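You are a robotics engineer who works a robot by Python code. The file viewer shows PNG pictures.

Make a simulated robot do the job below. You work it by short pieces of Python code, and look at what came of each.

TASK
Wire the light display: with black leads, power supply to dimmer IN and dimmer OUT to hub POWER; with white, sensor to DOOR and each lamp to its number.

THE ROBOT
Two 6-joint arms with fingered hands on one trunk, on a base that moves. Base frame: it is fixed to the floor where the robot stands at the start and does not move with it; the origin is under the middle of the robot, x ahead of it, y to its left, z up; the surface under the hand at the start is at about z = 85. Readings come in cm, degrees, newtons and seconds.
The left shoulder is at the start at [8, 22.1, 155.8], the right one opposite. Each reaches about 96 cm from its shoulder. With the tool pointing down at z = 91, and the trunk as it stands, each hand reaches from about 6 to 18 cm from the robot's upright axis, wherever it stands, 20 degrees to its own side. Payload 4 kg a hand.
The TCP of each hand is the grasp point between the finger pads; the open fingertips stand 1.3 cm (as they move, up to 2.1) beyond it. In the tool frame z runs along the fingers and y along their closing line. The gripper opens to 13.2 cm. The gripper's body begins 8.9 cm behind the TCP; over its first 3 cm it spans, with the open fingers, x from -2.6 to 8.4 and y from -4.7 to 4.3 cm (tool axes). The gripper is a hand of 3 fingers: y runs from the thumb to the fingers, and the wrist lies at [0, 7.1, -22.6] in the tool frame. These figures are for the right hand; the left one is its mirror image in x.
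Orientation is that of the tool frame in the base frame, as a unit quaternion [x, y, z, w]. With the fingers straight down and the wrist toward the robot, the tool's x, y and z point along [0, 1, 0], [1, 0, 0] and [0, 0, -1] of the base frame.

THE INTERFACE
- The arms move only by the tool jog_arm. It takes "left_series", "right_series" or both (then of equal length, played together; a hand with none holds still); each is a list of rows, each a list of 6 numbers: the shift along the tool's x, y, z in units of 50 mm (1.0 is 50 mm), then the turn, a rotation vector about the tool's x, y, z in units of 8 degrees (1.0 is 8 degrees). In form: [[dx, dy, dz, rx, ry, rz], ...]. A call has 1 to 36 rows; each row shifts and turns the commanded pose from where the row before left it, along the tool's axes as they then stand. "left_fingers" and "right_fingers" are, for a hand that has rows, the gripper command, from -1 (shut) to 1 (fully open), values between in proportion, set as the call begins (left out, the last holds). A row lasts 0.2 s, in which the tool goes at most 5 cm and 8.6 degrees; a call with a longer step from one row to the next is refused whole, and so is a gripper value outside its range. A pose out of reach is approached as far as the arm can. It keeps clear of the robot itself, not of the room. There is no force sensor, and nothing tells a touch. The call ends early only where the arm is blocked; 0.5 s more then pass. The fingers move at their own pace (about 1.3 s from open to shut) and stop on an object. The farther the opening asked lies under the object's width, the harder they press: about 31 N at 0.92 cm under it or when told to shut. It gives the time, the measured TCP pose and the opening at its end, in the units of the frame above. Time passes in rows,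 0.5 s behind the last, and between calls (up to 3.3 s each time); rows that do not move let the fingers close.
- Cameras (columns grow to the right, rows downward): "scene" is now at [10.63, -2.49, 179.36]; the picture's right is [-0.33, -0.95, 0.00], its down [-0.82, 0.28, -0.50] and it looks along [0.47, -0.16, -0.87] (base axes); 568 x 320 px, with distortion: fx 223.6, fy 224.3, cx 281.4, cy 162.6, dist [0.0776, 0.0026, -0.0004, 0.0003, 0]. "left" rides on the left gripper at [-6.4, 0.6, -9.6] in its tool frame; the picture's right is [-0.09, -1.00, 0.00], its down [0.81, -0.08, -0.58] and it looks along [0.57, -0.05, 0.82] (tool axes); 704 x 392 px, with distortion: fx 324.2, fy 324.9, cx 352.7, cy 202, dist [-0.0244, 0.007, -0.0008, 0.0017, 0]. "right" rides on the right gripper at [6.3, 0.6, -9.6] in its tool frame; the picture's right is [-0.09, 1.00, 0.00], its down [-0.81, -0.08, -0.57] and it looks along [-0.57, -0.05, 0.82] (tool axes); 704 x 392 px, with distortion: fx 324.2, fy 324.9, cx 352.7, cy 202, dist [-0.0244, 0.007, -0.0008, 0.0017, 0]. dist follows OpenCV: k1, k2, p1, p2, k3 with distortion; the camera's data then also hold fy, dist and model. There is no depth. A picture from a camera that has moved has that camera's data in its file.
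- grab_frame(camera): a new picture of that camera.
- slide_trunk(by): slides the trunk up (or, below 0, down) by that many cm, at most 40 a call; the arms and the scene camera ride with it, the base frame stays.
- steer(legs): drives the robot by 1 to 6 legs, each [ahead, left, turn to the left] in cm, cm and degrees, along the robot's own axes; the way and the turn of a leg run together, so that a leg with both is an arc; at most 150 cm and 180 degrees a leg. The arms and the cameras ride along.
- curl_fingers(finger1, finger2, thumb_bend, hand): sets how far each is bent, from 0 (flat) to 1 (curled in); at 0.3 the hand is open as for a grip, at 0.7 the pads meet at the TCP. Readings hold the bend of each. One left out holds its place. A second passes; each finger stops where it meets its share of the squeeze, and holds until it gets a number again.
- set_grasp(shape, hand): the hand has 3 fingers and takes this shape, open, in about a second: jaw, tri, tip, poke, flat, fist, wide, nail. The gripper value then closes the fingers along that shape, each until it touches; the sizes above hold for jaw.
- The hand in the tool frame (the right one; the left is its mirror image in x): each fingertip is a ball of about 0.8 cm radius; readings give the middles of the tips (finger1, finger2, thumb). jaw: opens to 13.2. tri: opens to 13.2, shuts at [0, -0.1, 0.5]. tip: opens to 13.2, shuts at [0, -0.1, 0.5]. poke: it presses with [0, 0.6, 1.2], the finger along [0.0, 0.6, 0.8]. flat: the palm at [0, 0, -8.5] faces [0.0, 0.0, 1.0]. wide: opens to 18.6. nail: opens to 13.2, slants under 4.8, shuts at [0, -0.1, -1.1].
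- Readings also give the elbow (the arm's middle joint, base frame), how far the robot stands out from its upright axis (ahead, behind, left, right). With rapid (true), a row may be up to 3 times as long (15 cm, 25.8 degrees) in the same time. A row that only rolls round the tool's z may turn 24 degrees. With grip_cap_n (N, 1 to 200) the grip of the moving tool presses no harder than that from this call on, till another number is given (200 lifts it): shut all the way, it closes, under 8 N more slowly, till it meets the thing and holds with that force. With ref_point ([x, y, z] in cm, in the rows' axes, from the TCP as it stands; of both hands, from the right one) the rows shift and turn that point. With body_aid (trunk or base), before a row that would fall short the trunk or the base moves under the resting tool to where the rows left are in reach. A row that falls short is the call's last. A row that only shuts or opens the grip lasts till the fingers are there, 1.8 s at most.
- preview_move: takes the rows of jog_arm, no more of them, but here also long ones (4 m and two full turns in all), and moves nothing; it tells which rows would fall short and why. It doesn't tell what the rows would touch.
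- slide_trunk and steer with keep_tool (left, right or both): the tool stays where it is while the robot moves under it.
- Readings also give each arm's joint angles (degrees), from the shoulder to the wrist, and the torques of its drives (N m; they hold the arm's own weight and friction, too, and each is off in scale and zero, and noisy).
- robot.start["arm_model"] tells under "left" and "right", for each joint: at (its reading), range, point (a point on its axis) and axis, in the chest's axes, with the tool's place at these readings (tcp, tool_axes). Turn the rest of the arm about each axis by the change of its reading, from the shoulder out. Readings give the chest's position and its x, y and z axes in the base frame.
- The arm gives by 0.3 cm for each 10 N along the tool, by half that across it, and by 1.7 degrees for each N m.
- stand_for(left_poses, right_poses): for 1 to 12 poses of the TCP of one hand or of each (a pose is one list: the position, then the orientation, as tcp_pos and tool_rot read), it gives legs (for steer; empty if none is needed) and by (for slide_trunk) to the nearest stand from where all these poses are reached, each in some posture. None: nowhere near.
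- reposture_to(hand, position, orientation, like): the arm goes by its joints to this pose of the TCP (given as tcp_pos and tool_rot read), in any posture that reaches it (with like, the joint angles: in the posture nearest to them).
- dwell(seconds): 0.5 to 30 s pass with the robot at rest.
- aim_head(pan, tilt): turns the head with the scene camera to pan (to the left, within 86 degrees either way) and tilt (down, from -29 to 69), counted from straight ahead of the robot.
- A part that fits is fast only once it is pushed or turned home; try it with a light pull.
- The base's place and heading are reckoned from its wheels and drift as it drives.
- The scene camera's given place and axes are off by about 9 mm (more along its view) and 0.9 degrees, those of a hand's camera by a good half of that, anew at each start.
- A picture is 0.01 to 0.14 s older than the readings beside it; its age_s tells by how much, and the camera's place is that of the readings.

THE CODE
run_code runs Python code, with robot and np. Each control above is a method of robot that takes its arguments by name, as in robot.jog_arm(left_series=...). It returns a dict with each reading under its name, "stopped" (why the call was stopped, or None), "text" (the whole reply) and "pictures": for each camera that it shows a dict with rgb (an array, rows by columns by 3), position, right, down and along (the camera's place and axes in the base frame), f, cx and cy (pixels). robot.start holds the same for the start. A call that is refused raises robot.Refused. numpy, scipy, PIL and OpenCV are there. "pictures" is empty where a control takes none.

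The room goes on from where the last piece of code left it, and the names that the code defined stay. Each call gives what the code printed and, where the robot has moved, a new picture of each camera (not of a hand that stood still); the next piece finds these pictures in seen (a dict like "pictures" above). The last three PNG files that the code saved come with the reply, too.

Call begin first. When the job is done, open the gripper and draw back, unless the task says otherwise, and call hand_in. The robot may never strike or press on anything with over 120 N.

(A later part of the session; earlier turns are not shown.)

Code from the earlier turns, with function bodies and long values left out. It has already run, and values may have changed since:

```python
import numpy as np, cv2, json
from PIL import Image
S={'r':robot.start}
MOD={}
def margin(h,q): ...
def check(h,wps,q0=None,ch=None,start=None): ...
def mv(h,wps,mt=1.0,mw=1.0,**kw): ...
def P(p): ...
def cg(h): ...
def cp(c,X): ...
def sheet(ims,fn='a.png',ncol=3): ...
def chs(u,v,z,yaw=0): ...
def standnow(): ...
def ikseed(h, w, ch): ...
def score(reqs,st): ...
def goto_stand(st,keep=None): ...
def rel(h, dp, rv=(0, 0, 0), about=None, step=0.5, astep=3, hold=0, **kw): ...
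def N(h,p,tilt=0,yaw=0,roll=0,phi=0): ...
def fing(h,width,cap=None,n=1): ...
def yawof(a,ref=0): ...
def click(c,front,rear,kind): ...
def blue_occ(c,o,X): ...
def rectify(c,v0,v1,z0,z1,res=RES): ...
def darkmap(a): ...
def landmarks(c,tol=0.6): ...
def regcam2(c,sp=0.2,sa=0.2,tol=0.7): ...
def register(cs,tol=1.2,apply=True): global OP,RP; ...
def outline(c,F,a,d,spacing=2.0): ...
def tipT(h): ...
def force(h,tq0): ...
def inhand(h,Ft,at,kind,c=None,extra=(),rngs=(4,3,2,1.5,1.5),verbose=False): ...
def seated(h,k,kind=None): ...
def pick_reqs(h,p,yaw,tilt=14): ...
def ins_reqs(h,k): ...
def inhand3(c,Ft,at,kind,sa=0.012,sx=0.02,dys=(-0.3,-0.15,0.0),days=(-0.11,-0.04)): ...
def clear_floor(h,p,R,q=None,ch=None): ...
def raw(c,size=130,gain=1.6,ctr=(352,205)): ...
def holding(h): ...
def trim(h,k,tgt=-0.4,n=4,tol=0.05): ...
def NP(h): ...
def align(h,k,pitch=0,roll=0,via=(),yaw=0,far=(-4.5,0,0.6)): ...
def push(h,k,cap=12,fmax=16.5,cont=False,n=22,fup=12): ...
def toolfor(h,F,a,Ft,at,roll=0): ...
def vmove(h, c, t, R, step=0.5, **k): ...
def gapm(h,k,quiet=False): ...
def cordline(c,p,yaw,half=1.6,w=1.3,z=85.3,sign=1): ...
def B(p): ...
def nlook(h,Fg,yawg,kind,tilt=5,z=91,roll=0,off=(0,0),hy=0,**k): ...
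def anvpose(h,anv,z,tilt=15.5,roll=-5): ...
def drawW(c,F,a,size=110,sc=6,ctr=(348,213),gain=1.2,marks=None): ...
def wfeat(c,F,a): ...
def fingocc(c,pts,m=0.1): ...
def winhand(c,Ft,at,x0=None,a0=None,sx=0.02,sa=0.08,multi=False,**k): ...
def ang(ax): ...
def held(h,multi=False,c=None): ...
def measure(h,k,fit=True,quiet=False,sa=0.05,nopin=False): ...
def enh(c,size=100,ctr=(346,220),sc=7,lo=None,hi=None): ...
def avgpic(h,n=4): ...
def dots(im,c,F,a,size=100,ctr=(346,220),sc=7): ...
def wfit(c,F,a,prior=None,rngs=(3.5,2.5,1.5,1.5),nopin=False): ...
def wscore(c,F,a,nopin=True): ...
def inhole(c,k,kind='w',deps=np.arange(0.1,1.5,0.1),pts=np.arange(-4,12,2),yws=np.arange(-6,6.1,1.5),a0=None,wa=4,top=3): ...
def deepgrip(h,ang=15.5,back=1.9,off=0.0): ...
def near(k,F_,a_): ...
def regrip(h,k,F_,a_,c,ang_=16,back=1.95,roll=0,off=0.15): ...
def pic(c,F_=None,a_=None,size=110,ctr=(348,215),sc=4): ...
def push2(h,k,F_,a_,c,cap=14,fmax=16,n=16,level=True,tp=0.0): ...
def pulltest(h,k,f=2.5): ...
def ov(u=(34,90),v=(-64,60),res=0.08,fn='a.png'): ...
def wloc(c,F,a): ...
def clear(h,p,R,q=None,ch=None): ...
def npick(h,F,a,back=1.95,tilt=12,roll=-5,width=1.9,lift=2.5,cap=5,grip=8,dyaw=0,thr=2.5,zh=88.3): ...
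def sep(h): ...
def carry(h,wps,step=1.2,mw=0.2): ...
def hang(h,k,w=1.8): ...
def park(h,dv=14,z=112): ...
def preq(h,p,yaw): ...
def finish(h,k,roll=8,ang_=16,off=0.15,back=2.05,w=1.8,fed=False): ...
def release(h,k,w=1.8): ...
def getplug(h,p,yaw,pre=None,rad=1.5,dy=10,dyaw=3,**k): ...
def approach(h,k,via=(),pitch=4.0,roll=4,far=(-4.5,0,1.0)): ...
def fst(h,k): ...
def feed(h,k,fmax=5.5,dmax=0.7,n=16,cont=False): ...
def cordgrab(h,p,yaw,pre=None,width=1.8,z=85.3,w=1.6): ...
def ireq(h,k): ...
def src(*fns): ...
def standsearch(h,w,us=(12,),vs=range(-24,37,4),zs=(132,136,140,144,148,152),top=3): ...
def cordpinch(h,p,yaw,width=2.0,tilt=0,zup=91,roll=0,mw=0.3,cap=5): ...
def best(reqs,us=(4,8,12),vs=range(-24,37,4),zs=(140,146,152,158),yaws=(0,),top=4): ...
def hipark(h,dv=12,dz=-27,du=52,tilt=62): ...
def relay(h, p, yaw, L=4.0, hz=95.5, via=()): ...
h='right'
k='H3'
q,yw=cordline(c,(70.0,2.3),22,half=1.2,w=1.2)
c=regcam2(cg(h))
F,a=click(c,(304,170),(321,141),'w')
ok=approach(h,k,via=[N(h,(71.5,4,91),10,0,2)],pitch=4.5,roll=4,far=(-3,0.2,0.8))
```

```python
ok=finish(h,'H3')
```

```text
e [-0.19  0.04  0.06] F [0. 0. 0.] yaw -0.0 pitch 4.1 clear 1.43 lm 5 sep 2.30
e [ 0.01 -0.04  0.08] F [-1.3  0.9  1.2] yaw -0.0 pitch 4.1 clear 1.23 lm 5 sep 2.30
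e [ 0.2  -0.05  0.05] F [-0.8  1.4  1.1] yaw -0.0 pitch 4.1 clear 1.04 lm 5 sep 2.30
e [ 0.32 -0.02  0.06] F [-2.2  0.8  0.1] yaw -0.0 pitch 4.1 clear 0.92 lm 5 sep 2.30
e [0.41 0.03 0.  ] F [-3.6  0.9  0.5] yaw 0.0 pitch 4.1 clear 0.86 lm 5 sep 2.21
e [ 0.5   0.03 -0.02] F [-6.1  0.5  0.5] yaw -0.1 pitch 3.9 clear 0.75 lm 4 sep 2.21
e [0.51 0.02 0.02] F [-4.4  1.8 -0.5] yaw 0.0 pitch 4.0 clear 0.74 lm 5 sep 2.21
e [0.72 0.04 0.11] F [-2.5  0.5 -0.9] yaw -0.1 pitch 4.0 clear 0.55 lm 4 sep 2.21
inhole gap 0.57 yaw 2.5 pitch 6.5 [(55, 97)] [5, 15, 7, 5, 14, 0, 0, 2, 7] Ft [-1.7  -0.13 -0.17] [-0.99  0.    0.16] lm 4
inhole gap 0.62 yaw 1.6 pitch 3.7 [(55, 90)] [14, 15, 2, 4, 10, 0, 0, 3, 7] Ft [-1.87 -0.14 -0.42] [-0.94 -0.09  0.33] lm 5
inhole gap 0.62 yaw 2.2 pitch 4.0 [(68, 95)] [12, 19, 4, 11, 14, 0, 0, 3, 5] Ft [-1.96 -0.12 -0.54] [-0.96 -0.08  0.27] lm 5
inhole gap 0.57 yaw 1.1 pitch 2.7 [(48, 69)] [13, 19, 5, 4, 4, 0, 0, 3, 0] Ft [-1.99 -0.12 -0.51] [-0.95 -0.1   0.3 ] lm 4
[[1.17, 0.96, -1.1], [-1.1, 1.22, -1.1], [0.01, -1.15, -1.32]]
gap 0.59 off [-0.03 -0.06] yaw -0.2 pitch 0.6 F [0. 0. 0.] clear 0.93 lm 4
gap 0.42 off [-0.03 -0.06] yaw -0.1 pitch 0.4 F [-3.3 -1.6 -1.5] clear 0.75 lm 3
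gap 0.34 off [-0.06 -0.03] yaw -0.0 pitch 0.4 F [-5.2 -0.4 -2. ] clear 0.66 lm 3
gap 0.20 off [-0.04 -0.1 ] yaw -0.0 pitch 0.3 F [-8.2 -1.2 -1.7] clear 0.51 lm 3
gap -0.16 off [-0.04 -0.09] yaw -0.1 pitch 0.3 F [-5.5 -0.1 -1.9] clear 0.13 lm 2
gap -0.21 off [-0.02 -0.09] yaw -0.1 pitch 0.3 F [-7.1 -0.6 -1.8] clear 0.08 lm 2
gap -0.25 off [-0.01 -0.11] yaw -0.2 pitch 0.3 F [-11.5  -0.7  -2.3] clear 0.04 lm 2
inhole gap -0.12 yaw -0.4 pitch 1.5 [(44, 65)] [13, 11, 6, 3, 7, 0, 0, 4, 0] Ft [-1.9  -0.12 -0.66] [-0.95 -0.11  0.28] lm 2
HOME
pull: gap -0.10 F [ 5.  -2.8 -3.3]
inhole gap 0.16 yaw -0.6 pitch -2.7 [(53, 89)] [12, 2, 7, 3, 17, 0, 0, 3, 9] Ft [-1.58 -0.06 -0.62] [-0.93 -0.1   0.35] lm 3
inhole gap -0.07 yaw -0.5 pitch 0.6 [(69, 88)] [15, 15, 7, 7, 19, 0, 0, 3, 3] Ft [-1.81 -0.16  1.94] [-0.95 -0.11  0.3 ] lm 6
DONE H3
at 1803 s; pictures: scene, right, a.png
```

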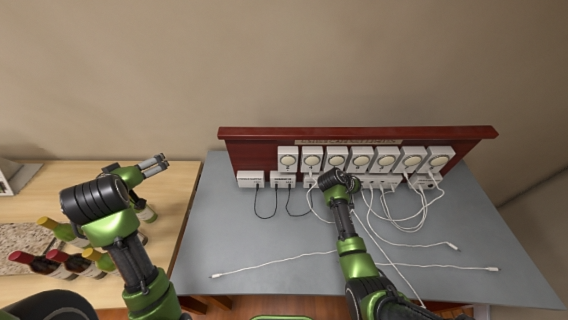

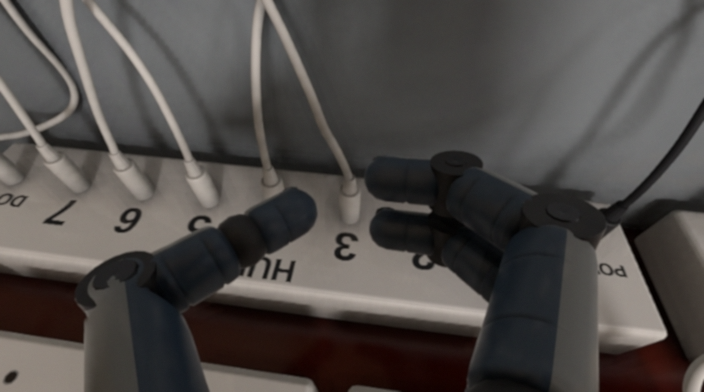

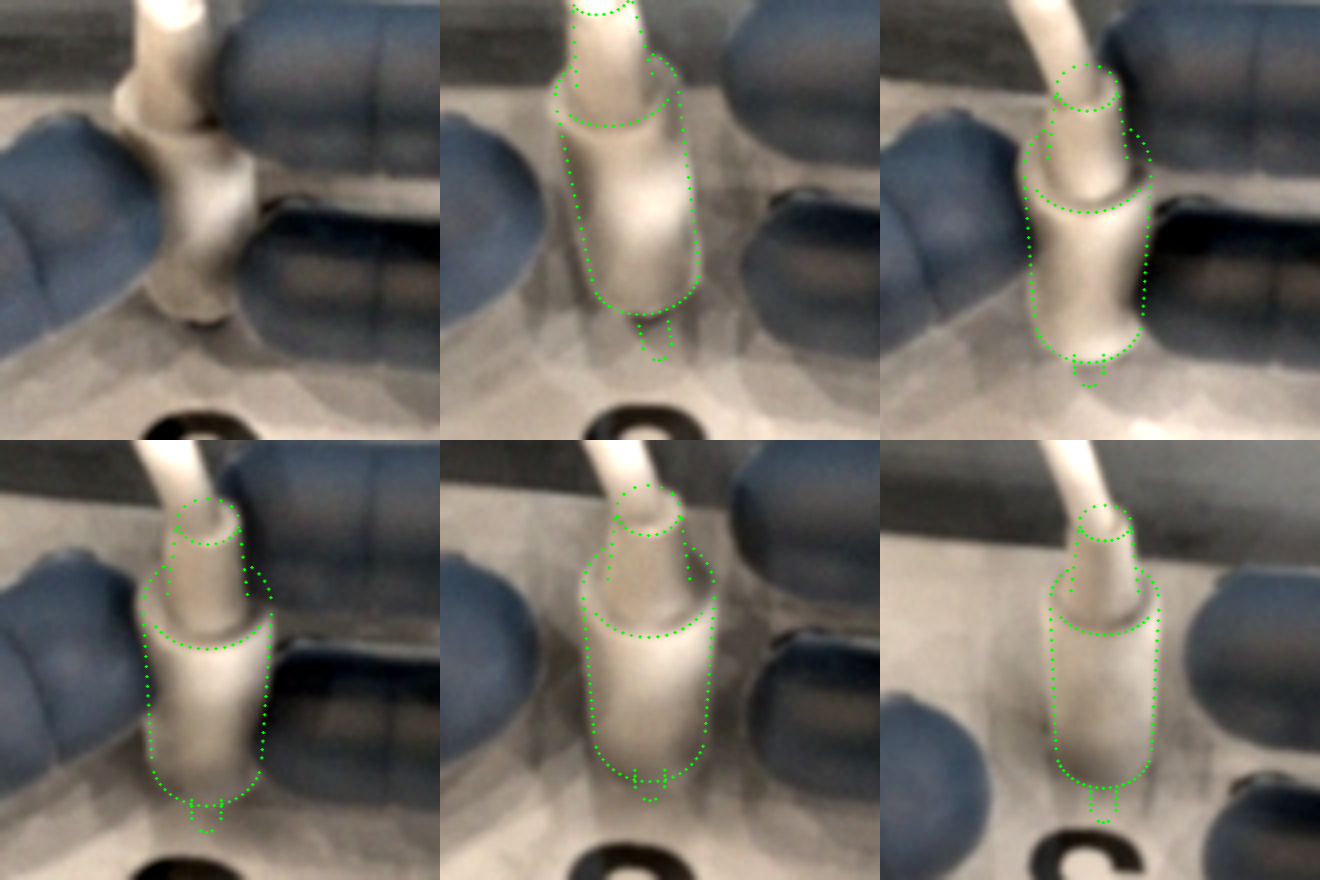

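```python
rel(h,(-6,0,7),step=2.5); park(h,dv=22,z=114); goto_stand((11.5,-6,151,0)); register([cg('left')],tol=1.5); ov(u=(28,84),v=(-54,30),res=0.05)
```

```text
stand [ 11.59  -6.1  151.     0.1 ] [52.9, 29.0, 45.1, 54.1]
register: too few
at 1810 s; pictures: scene, right, left, a.png
```

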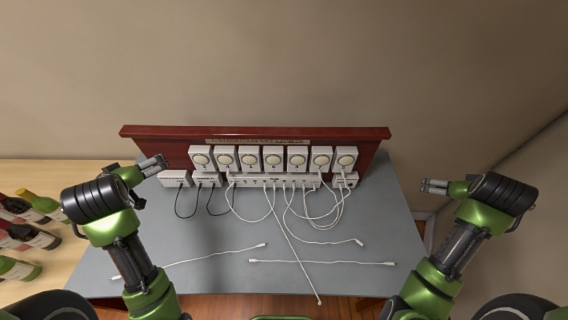

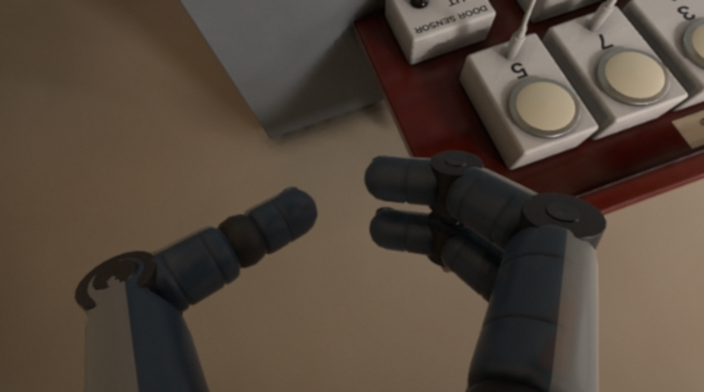

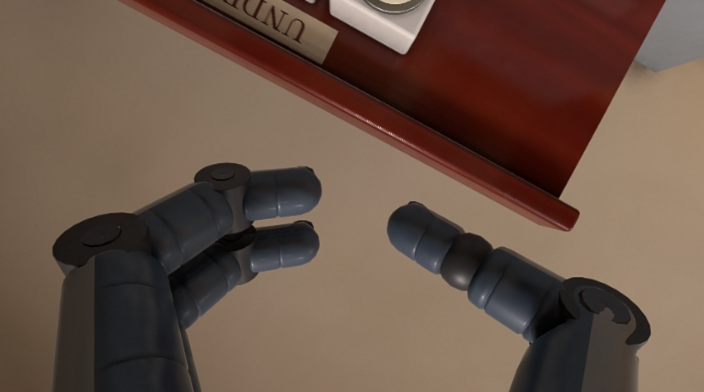

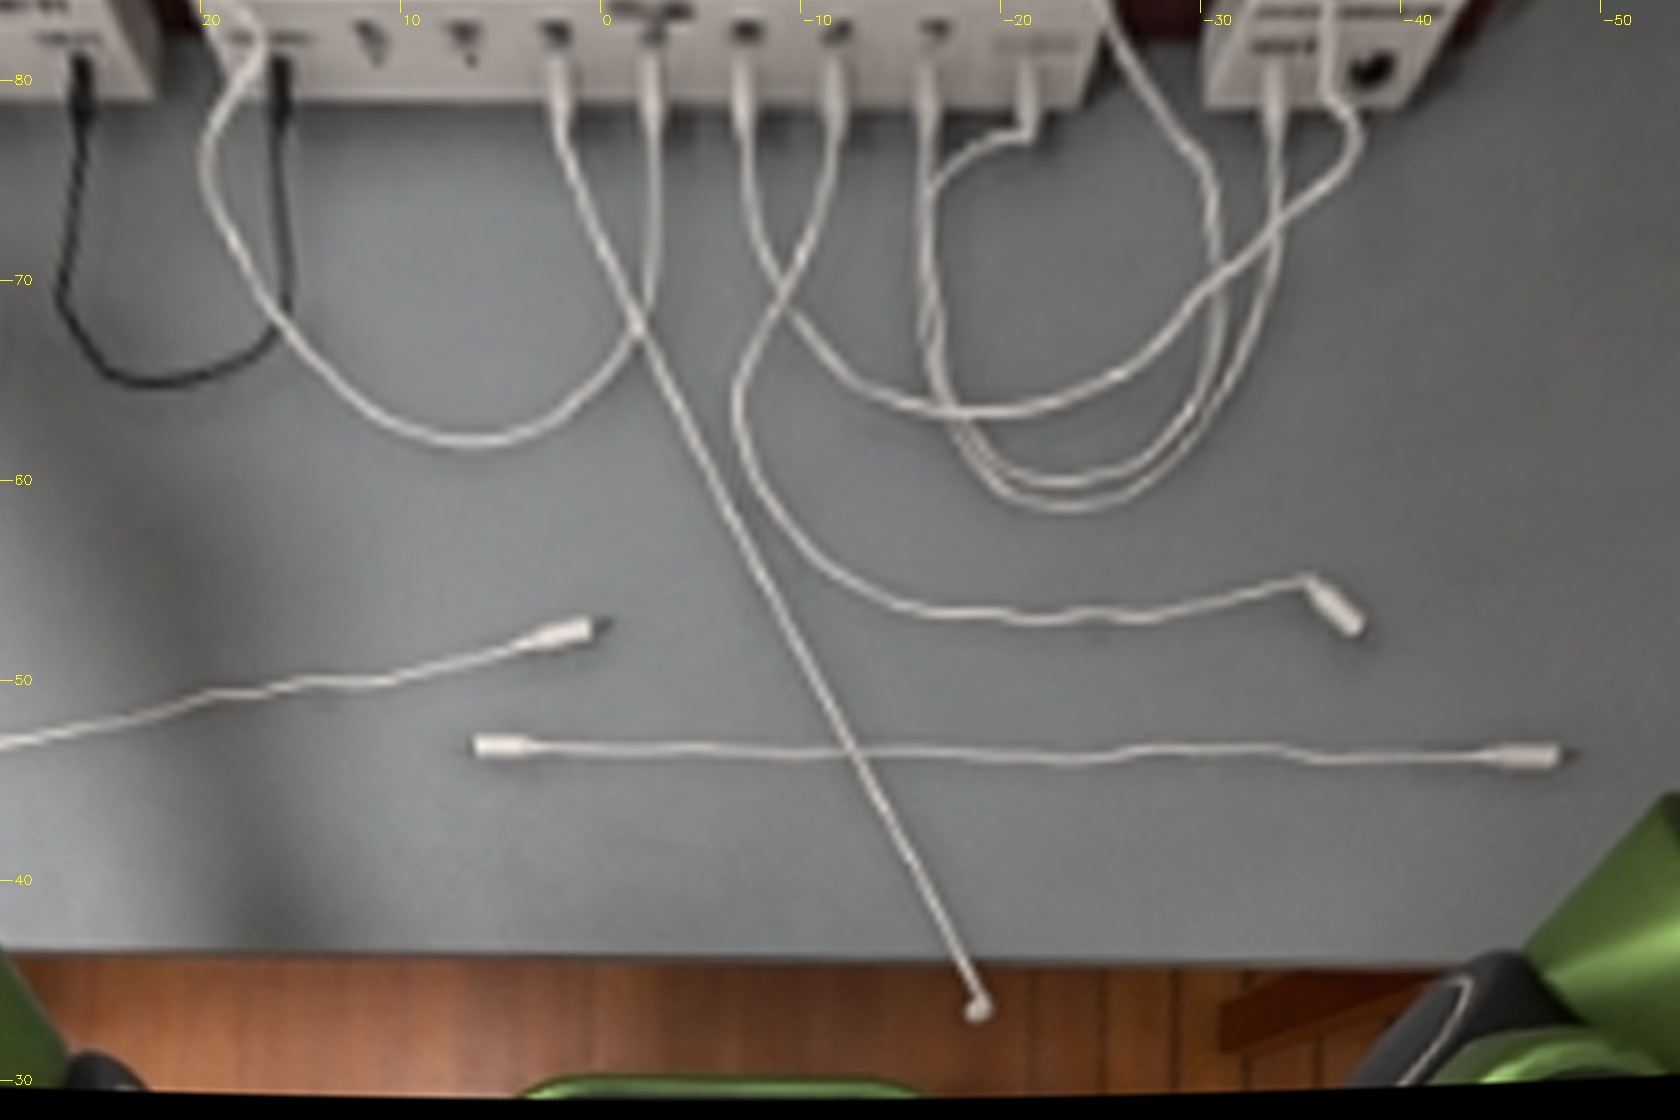

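```python
register([cg('right')],tol=1.5)
h='left'
r1=lambda yw:[(h,N(h,(39.5,-15.8,86),2,yw)),(h,N(h,(39.5,-15.8,92),3,yw))]
r2=[(h,N(h,(45,-5,99),8,-15)),(h,N(h,(55,26,98),6,-85)),(h,N(h,(55,20,87),3,-85))]
for yw in (25,10):
    print(yw,best(r1(yw),us=(0,4,8,11.5),vs=(-26,-20,-14),zs=(150,156,162)),best(r1(yw)+r2,us=(0,4,8,11.5),vs=(-26,-20,-14),zs=(150,156,162)))
print(best(preq(h,(53.8,-36.6),-138)+ireq(h,'L6'),us=(8,11.5),vs=(-26,-22,-18,-14),zs=(146,150,154)))
```

```text
register n [8] d [ 0.23  0.42 -0.04  0.06] rms 0.05
25 [(7, (0, -26, 162, 0)), (6, (0, -20, 162, 0)), (5, (4, -26, 162, 0)), (5, (0, -14, 162, 0))] [(-21, (11.5, -14, 150, 0)), (-28, (0, -14, 150, 0)), (-29, (4, -14, 150, 0)), (-31, (0, -14, 156, 0))]
10 [(13, (0, -26, 162, 0)), (11, (4, -26, 162, 0)), (10, (0, -14, 162, 0)), (10, (0, -20, 162, 0))] [(-28, (0, -14, 150, 0)), (-29, (4, -14, 150, 0)), (-31, (0, -14, 156, 0)), (-32, (8, -14, 150, 0))]
[(-6, (11.5, -14, 146, 0)), (-7, (11.5, -14, 150, 0)), (-9, (11.5, -14, 154, 0)), (-9, (11.5, -18, 146, 0))]
at 1810 s; pictures: none, as the robot has not moved
```

```python
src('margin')
print([j['range'] for j in robot.start['arm_model']['left']['joints']] if 'joints' in robot.start['arm_model']['left'] else robot.start['arm_model']['left'].keys())
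def qs(h,w,st):
    q,e=ikseed(h,w,chs(*st)); return np.round(q).astype(int).tolist(),round(e,2),round(margin(h,q))
for st in [(11.5,-14,150,0),(11.5,-26,150,0)]:
    for yw in (-138,-115,-90): print('L W4',st,yw,qs('left',N('left',(53.8,-36.6,86),7,yw),st))
for st in [(11.5,-14,150,0),(11.5,0,156,0)]:
    for w in r2: print('L lay',st,qs('left',w[1],st))
for st in [(11.5,0,152,0),(11.5,15,152,0),(11.5,30,152,0)]:
    for yw in (25,205,-155): print('R pinch',st,yw,qs('right',N('right',(39.5,-15.8,86),2,yw),st))
    for yw in (-135,-110,-90): print('R W4',st,yw,qs('right',N('right',(53.8,-36.6,86),7,yw),st))
```

```text
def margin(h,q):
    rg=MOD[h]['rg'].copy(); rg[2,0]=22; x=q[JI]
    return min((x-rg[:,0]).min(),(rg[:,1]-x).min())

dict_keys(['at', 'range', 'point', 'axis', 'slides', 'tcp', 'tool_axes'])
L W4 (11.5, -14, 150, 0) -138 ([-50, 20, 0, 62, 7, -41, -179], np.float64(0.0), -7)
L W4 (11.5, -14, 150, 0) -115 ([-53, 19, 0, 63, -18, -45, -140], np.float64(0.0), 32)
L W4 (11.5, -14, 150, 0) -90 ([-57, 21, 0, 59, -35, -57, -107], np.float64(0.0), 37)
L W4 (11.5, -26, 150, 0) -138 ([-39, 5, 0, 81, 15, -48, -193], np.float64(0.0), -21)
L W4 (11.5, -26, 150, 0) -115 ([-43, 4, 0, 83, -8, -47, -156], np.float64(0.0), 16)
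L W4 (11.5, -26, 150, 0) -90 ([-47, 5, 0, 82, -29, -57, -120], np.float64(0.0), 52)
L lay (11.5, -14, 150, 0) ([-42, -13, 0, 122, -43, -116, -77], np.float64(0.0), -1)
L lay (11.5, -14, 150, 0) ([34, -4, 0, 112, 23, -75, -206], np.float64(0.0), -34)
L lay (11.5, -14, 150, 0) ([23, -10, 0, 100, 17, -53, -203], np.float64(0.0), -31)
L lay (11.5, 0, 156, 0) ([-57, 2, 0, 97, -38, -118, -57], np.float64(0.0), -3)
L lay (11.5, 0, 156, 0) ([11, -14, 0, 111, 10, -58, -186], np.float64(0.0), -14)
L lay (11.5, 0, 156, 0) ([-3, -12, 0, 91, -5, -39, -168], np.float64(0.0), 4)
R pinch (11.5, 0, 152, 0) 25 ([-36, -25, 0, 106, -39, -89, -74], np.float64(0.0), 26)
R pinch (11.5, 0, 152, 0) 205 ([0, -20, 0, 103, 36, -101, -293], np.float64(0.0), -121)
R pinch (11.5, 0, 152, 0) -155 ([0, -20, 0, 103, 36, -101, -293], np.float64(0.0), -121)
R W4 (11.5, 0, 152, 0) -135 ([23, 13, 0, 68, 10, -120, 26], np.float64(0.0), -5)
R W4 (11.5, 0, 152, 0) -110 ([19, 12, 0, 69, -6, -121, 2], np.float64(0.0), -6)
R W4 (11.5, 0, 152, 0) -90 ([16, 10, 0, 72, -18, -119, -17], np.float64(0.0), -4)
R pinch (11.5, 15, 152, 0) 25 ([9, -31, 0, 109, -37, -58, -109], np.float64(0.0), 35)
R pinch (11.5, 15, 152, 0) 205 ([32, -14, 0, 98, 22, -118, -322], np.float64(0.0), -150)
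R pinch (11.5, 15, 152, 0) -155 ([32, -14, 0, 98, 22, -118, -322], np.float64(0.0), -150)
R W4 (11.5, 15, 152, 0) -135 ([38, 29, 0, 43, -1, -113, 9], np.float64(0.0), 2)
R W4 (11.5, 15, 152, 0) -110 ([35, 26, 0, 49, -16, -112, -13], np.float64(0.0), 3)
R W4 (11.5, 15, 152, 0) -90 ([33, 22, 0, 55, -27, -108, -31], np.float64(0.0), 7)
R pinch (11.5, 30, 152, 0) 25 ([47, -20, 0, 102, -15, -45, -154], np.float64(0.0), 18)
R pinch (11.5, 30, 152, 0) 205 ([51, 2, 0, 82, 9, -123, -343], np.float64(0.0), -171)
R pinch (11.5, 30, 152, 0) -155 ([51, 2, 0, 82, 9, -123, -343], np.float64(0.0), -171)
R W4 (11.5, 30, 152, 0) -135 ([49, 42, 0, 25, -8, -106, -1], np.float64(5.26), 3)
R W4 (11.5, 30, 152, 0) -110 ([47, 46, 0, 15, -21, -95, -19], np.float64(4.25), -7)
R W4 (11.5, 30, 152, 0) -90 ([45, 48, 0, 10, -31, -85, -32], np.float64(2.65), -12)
at 1810 s; pictures: none, as the robot has not moved
```

```python
for yw in (-133,-128,-122):
    print(yw,best(preq(h,(53.8,-36.6),yw)+ireq(h,'L6'),us=(8,11.5),vs=(-18,-14,-10,-6),zs=(146,150,154)))
print([(v,z,round(score(ireq(h,'L6'),(11.5,v,z,0)))) for v in (-14,-10,-6) for z in (150,154,158)])
```

```text
-133 [(9, (11.5, -6, 150, 0)), (6, (11.5, -10, 154, 0)), (5, (11.5, -6, 146, 0)), (5, (11.5, -10, 150, 0))]
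-128 [(14, (11.5, -10, 154, 0)), (11, (11.5, -10, 150, 0)), (10, (11.5, -14, 154, 0)), (9, (11.5, -6, 150, 0))]
-122 [(17, (11.5, -14, 154, 0)), (16, (8, -14, 154, 0)), (15, (11.5, -18, 154, 0)), (14, (11.5, -10, 154, 0))]
[(-14, 150, 13), (-14, 154, 17), (-14, 158, 22), (-10, 150, 11), (-10, 154, 15), (-10, 158, 19), (-6, 150, 9), (-6, 154, 13), (-6, 158, 17)]
at 1810 s; pictures: none, as the robot has not moved
```

```python
goto_stand((11.5,-10,153,0)); register([cg('right')],tol=1.5)
pre=[N(h,(56,15,112),35,-25),N(h,(53,-15,101),14,-75),N(h,(53.5,-32,96),9,-115)]; print(check(h,pre))
mv(h,pre,quiet=True)
F,a,c=nlook(h,(52.5,-38),-135,'w',tilt=7,rad=1.8,dyaw=12,hy=9); print(S['fit'])
sheet([pic(c,F,a,ctr=tuple(cp(c,F-a)[0].astype(int)),size=90,sc=5)],'b.png',1)
```

```text
stand [ 11.53 -10.32 152.84   0.02] [52.9, 29.0, 44.8, 54.3]
register n [2] d [-0.04 -0.02 -0.03  0.04] rms 0.05
{'margin': 4.4, 'jump': 6.6, 'err': 0.0, 'minq6': 56, 'table': 9.98, 'wall': 18.21, 'q': array([ -52.1,   15.2,    0. ,   80.1,  -12.8,  -56.5, -146.2])}
fit inliers [(94, 108)] bias [0.52] 
located [ 52.81 -38.01  85.67] yaw -132.6 score 0.25
[(94, 108)]
at 1819 s; pictures: scene, right, left, b.png
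```

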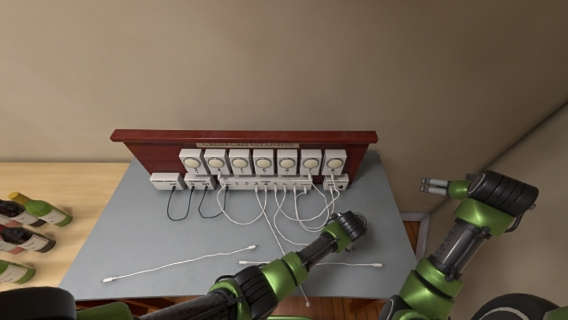

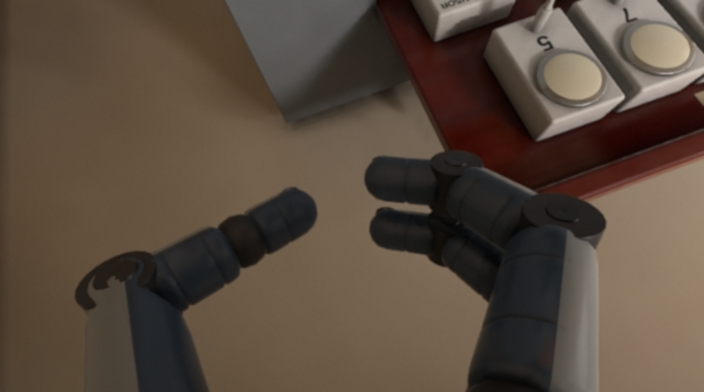

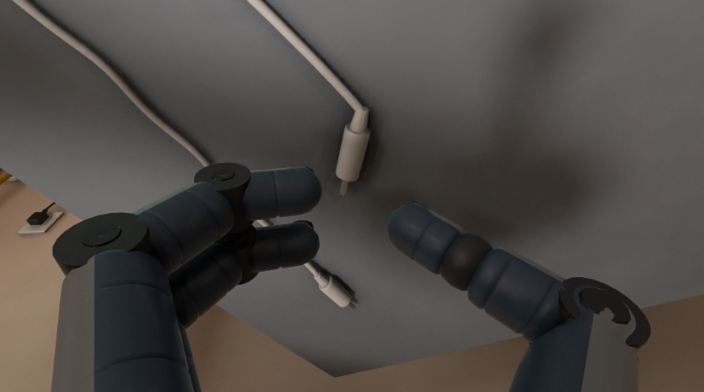

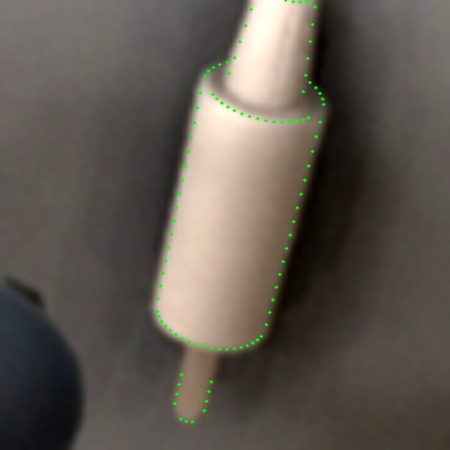

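```python
ims=npick(h,F,a,tilt=7,roll=-1.5,dyaw=1,lift=2.0,thr=3.5,width=1.8,back=1.88); sheet(ims,'a.png',3); print('sep %.2f'%sep(h))
```

```text
touch 5 [ 54.19 -36.74  86.03] 4.0
pre [ 1.88  0.11 -0.52] [0.99 0.02 0.12] lifted [ 1.86 -0.23 -0.51] [ 0.99 -0.07  0.15] [(47, 73)] [6, 16, 11, 0, 5, 0, 3, 5, 1] [[-1.17, 1.09, -1.07], [1.19, 0.97, -1.12], [0.03, -1.07, -1.34]]
sep 2.10
at 1828 s; pictures: scene, left, a.png
```

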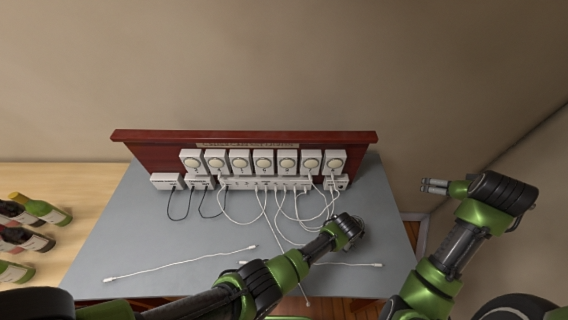

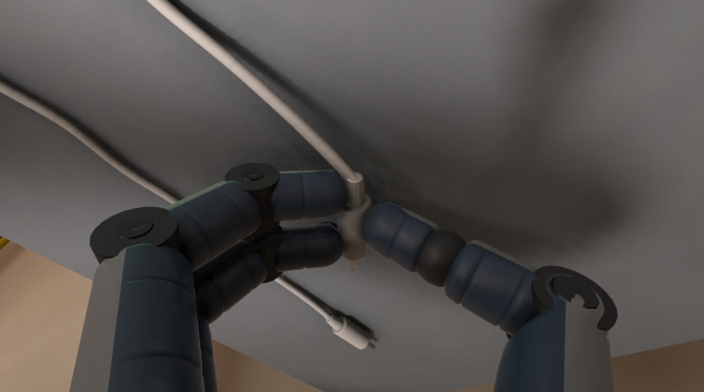

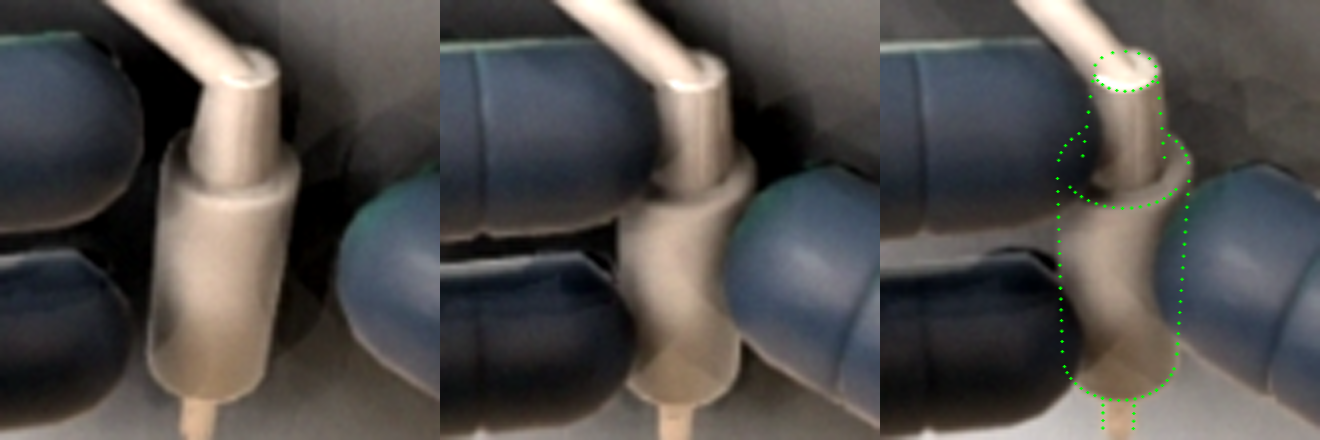

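```python
def pic(c,F_=None,a_=None,size=110,ctr=(348,215),sc=4):
    if c.get('h')=='left' and tuple(ctr)==(348,215): ctr=(355,228)
    e1=enh(c,size=size,ctr=ctr,lo=10,sc=sc); return e1 if F_ is None else dots(e1,c,F_,a_,size=size,ctr=ctr,sc=sc)
k='L6'
via=[N(h,(53,-29,92),9,-105),N(h,(53,-18,97),11,-65),N(h,(57,-8,101),13,-30),N(h,(66,-3.5,102),13,-6)]; print(check(h,via))
ok=approach(h,k,via=via,pitch=5.5,roll=0); print(ok)
```

```text
{'margin': 9.0, 'jump': 9.0, 'err': 0.0, 'minq6': 41, 'table': 2.84, 'wall': 9.02, 'q': array([ -27.9,   14.1,    0. ,   91.2,  -43.3, -106. ,  -75.6])}
sep [2.09, 2.09, 2.09, 2.09, 2.09, 2.09]
tip-hole [-1.84 -0.09  0.42] yaw 2.2 pitch 6.2 Ft [ 1.85 -0.29 -0.49] [ 0.98 -0.11  0.14] [(42, 58)] [11, 17, 6, 0, 3, 0, 0, 2, 3] lm 17 rms 0.11
tip-hole [-0.62  0.03  0.46] yaw -1.1 pitch 5.5 Ft [ 1.85 -0.31 -0.49] [ 0.99 -0.09  0.14] [(45, 68)] [9, 15, 3, 7, 2, 2, 0, 3, 4] lm 17 rms 0.21
clear 0.79 5
False
at 1843 s; pictures: scene, left, b.png
```

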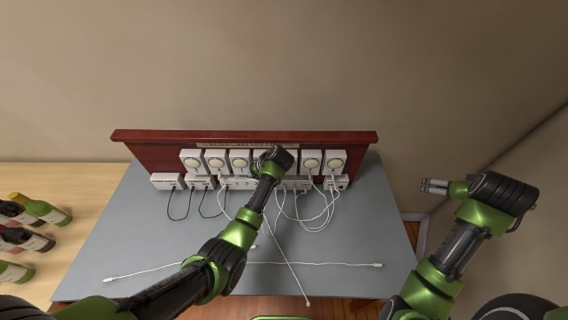

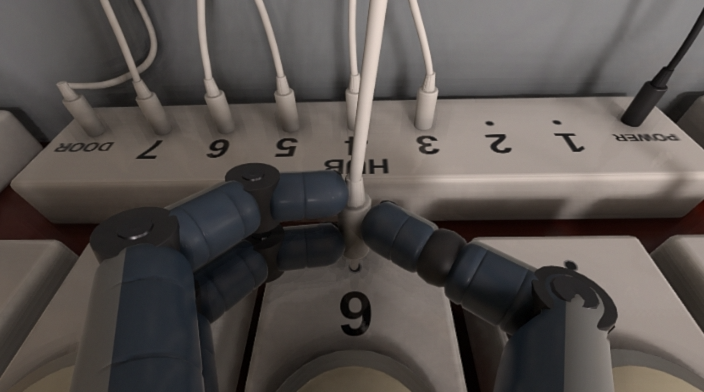

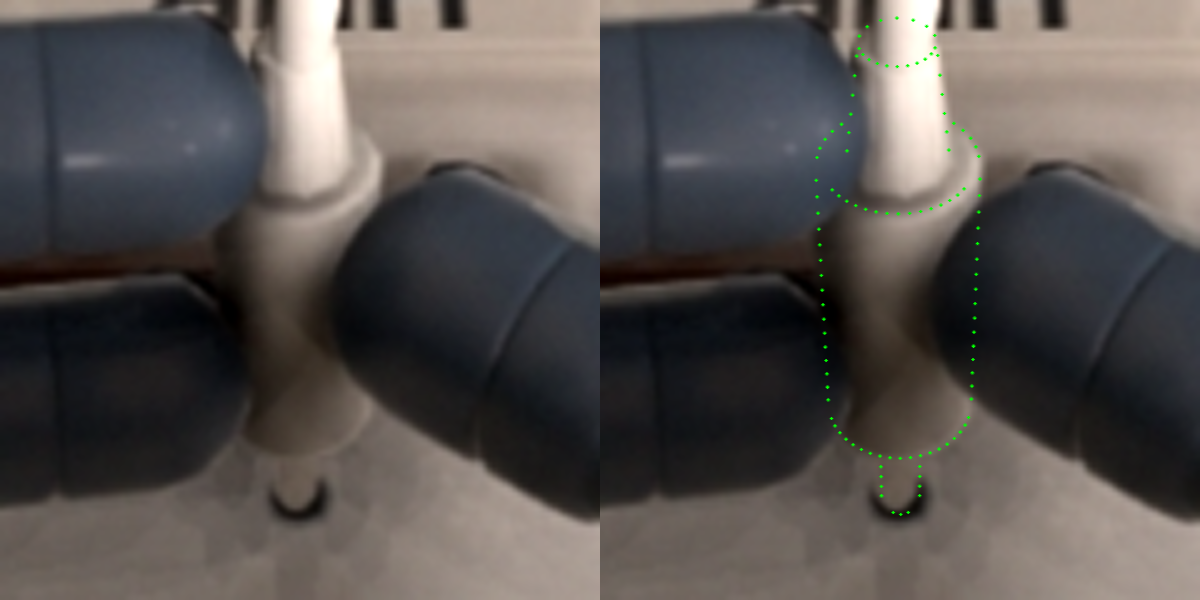

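```python
rel(h,(0,0,0),(0,-1,0),about=tipT(h))
ok=finish(h,'L6',roll=2,ang_=18)
```

```text
e [-0.4  -0.02  0.03] F [0. 0. 0.] yaw -1.2 pitch 6.8 clear 0.67 lm 17 sep 2.09
e [-0.19 -0.01  0.04] F [-0.1 -0.   0. ] yaw -1.2 pitch 6.8 clear 0.46 lm 17 sep 2.09
e [0.09 0.   0.07] F [-0.   0.5 -0.4] yaw -1.1 pitch 6.6 clear 0.14 lm 18 sep 2.09
e [ 0.21 -0.    0.09] F [-2.8  0.   0. ] yaw -1.2 pitch 6.6 clear 0.06 lm 17 sep 2.09
e [0.26 0.   0.03] F [-4.6 -0.1  0.3] yaw -1.2 pitch 6.6 clear 0.01 lm 17 sep 2.09
e [0.34 0.05 0.06] F [-6.4 -0.9 -0.6] yaw -1.2 pitch 6.5 clear 0.03 lm 17 sep 2.09
e [0.35 0.06 0.06] F [-4.9 -0.4 -1.5] yaw -1.2 pitch 6.5 clear 0.04 lm 17 sep 2.09
e [0.41 0.03 0.17] F [-6.  -0.5 -1.1] yaw -1.2 pitch 6.5 clear 0.14 lm 17 sep 2.09
e [0.44 0.03 0.25] F [-4.  -0.3 -1.9] yaw -1.2 pitch 6.6 clear 0.23 lm 17 sep 2.09
e [0.68 0.02 0.27] F [-5.1 -0.2  0.3] yaw -1.2 pitch 6.5 clear 0.21 lm 17 sep 2.09
inhole gap 0.57 yaw -1.5 pitch 5.9 [(68, 103)] [13, 15, 5, 7, 19, 0, 0, 1, 8] Ft [ 1.89 -0.3  -0.24] [ 0.99 -0.09  0.15] lm 17
inhole gap 0.63 yaw -1.3 pitch 4.8 [(71, 98)] [14, 19, 7, 9, 14, 0, 0, 3, 5] Ft [ 2.02 -0.11 -0.42] [ 0.94 -0.09  0.32] lm 16
inhole gap 0.62 yaw -2.4 pitch 3.2 [(43, 72)] [10, 16, 7, 3, 3, 0, 0, 2, 2] Ft [ 2.   -0.15 -0.46] [ 0.94 -0.07  0.35] lm 16
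[[-1.21, 1.07, -1.16], [1.23, 1.22, -1.13], [-0.02, -1.12, -1.31]]
gap 0.58 off [-0.03  0.05] yaw -0.1 pitch 0.8 F [0. 0. 0.] clear 0.83 lm 17
gap 0.42 off [-0.    0.05] yaw -0.1 pitch 0.8 F [-2.8 -1.  -0.3] clear 0.67 lm 17
gap 0.26 off [0.   0.01] yaw -0.2 pitch 0.7 F [-6.9 -1.5  0.4] clear 0.51 lm 16
gap -0.04 off [-0.02  0.01] yaw -0.1 pitch 0.8 F [-3.9  0.   0.7] clear 0.24 lm 16
gap -0.13 off [-0.02 -0.01] yaw -0.1 pitch 0.8 F [-5.9 -0.   0.6] clear 0.15 lm 16
gap -0.16 off [ 0.02 -0.03] yaw -0.2 pitch 0.7 F [-8.2 -0.3 -1.1] clear 0.15 lm 16
gap -0.20 off [ 0.02 -0.02] yaw -0.2 pitch 0.6 F [-13.2  -0.2  -0.9] clear 0.12 lm 16
inhole gap -0.09 yaw 0.3 pitch -0.8 [(43, 69)] [11, 13, 4, 4, 4, 0, 0, 4, 3] Ft [ 1.9  -0.15 -0.52] [ 0.93 -0.08  0.37] lm 16
HOME
pull: gap -0.10 F [ 4.4  0.8 -2. ]
inhole gap -0.07 yaw 0.4 pitch 1.2 [(66, 95)] [13, 15, 6, 7, 15, 0, 0, 3, 7] Ft [ 1.8  -0.09 -0.48] [ 0.94 -0.08  0.34] lm 16
inhole gap -0.09 yaw -0.0 pitch 1.6 [(68, 100)] [11, 14, 6, 6, 24, 0, 0, 1, 6] Ft [ 1.69 -0.08  1.98] [ 0.94 -0.07  0.33] lm 20
DONE L6
at 1868 s; pictures: scene, left, a.png
```

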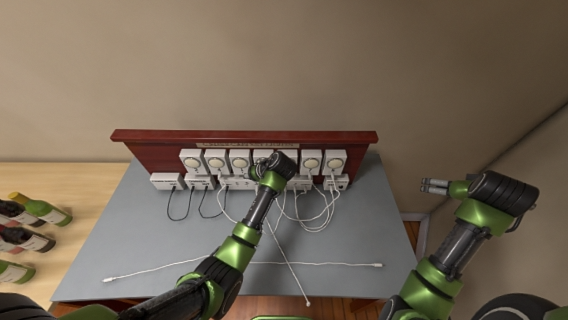

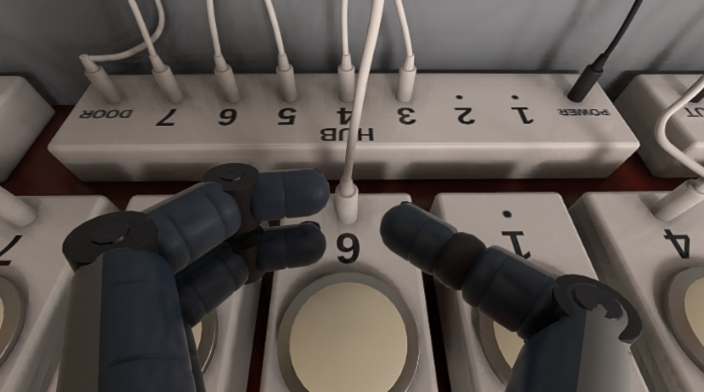

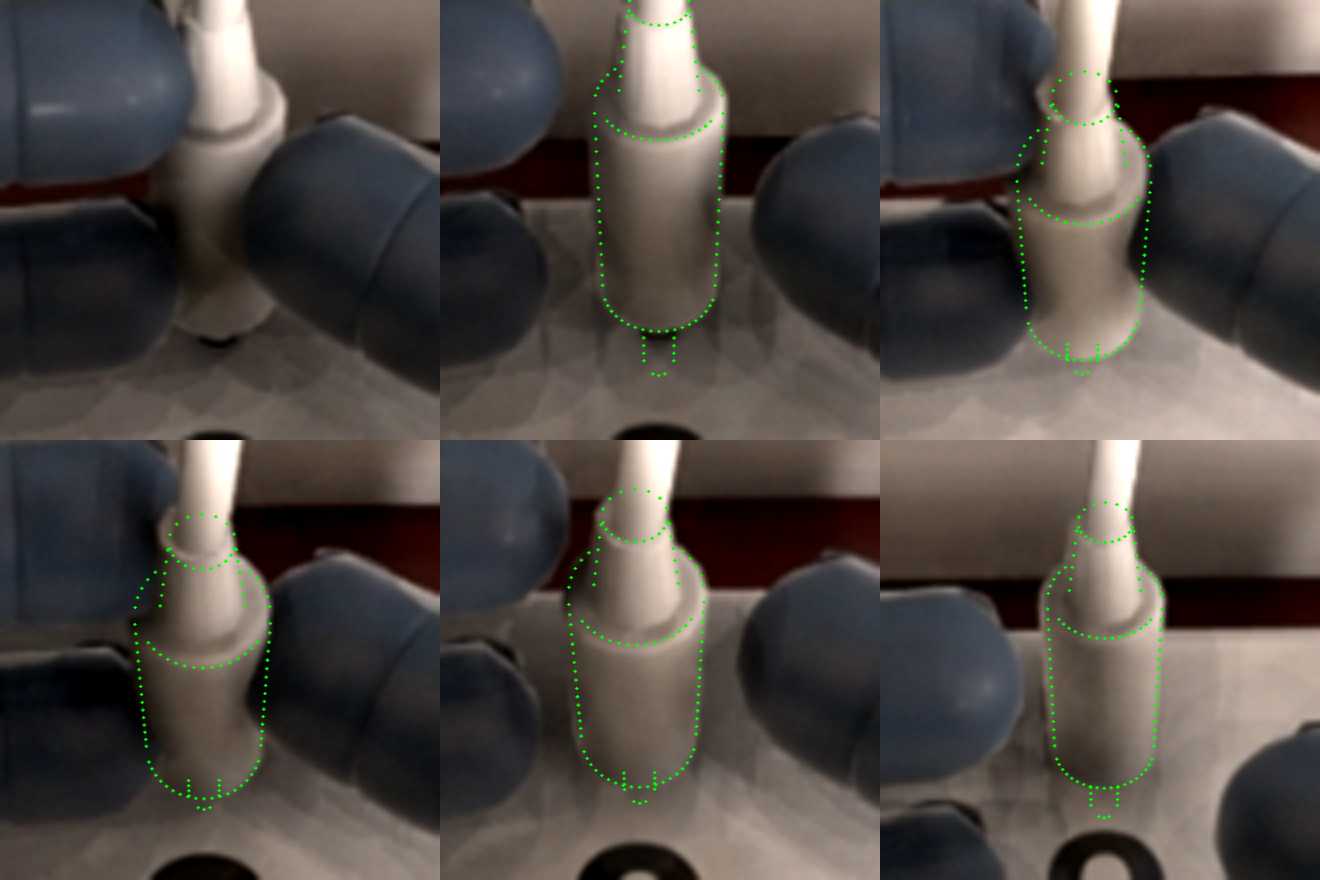

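```python
rel(h,(-3,0,6),step=2); rel(h,(-6,8,2),step=2.5); park(h,dv=16,z=114); register([cg('left')],tol=1.5); ov(u=(28,84),v=(-54,30),res=0.05)
```

```text
register n [30] d [-0.04  0.34  0.07 -0.02] rms 0.14
at 1873 s; pictures: scene, left, a.png
```

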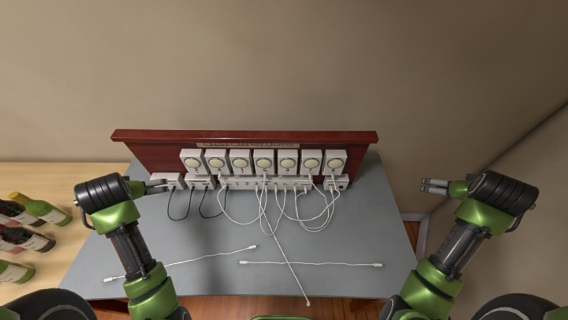

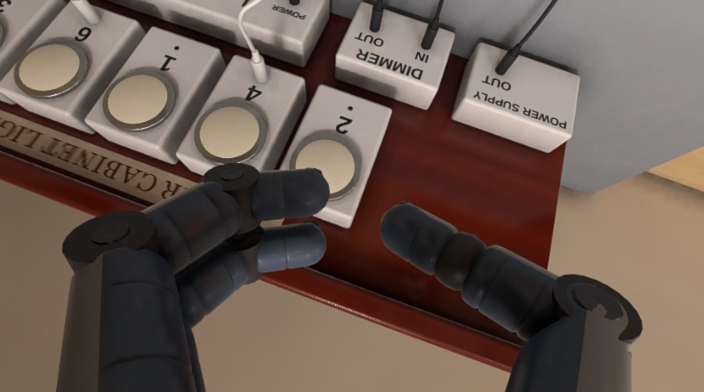

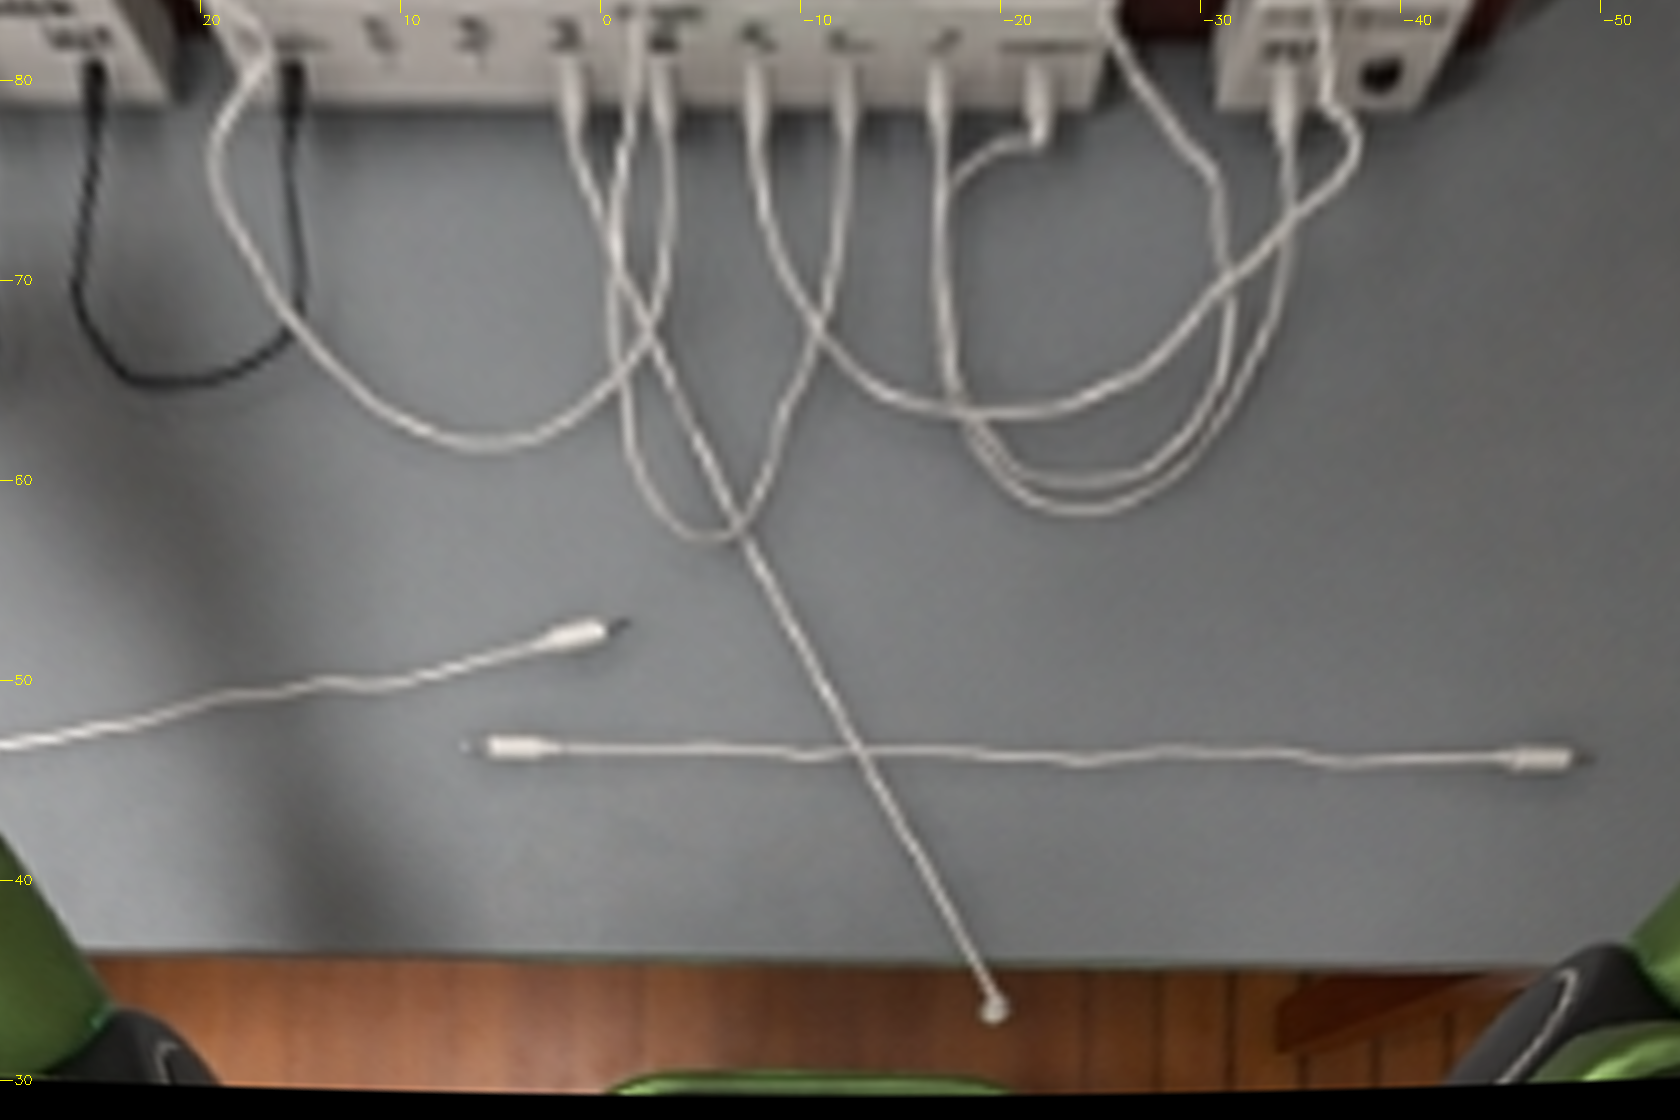

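```python
h='right'
r1=[(h,N(h,(40.3,-16.3,86),2,26)),(h,N(h,(40.3,-16.3,92),3,26)),(h,N(h,(41,-16.3,98),8,35)),(h,N(h,(52.5,-35,97),6,92)),(h,N(h,(53,-27,87),3,95))]
print(round(score(r1,standnow())),best(r1,us=(8,11.5),vs=(-18,-14,-10,-4,2),zs=(153,157)))
```

```text
-21 [(-3, (11.5, -18, 157, 0)), (-3, (11.5, -18, 153, 0)), (-4, (8, -18, 157, 0)), (-4, (8, -18, 153, 0))]
at 1873 s; pictures: none, as the robot has not moved
```

```python
print(MOD['right']['rg'])
for st in [(11.5,-10,153,0),(11.5,-18,155,0)]:
    for w in r1: print(st,qs(h,w[1],st))
    for yw in (50,65,80): print('lay',yw,qs(h,N(h,(52.5,-35,97),6,yw),st),qs(h,N(h,(53,-27,87),3,yw),st))
```

```text
[[-107.  107.]
 [ -66.  124.]
 [   2.  147.]
 [-164.  164.]
 [-115.  115.]
 [-172.  172.]]
(11.5, -10, 153, 0) ([-51, -14, 0, 96, -37, -98, -64], np.float64(0.0), 17)
(11.5, -10, 153, 0) ([-52, -16, 0, 108, -38, -106, -69], np.float64(0.0), 9)
(11.5, -10, 153, 0) ([-52, -20, 0, 121, -41, -103, -79], np.float64(0.0), 12)
(11.5, -10, 153, 0) ([12, -17, 0, 117, 15, -62, -194], np.float64(0.0), -22)
(11.5, -10, 153, 0) ([-7, -16, 0, 99, 2, -44, -178], np.float64(0.0), -6)
lay 50 ([0, -18, 0, 117, -22, -66, -135], np.float64(0.0), 30) ([-17, -13, 0, 97, -36, -63, -111], np.float64(0.0), 50)
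lay 65 ([4, -18, 0, 118, -10, -61, -155], np.float64(0.0), 17) ([-15, -14, 0, 98, -28, -53, -129], np.float64(0.0), 43)
lay 80 ([9, -18, 0, 118, 4, -60, -177], np.float64(0.0), -5) ([-11, -15, 0, 99, -15, -46, -151], np.float64(0.0), 21)
(11.5, -18, 155, 0) ([-60, -3, 0, 83, -34, -101, -56], np.float64(0.0), 14)
(11.5, -18, 155, 0) ([-60, -6, 0, 95, -36, -109, -61], np.float64(0.0), 6)
(11.5, -18, 155, 0) ([-61, -10, 0, 109, -41, -108, -71], np.float64(0.0), 7)
(11.5, -18, 155, 0) ([-5, -18, 0, 114, 3, -56, -175], np.float64(0.0), -3)
(11.5, -18, 155, 0) ([-23, -12, 0, 92, -13, -42, -154], np.float64(0.0), 18)
lay 50 ([-16, -16, 0, 113, -31, -71, -118], np.float64(0.0), 34) ([-31, -7, 0, 88, -39, -69, -97], np.float64(0.0), 46)
lay 65 ([-13, -17, 0, 114, -22, -62, -136], np.float64(0.0), 33) ([-29, -9, 0, 90, -35, -58, -112], np.float64(0.0), 57)
lay 80 ([-9, -18, 0, 114, -9, -57, -157], np.float64(0.0), 15) ([-26, -11, 0, 92, -27, -49, -131], np.float64(0.0), 41)
at 1873 s; pictures: none, as the robot has not moved
```

```python
q,yw=cordgrab(h,(40.4,-16.4),26,pre=[N(h,(52,-35,106),25,25),N(h,(42,-18,97),8,26)],width=1.6,w=1.8)
Image.fromarray(S['pre']['rgb']).save('a.png')
```

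```text
cord at [ 40.37 -16.35  85.3 ] yaw 29.5 res 0.02 contrast 36
touch 4 [ 40.25 -16.28  85.96] 2.9
0.0 [[1.21, 0.53, -1.0], [-1.26, 0.63, -0.99], [0.02, -0.93, -1.18]]
at 1885 s; pictures: scene, right, a.png
```

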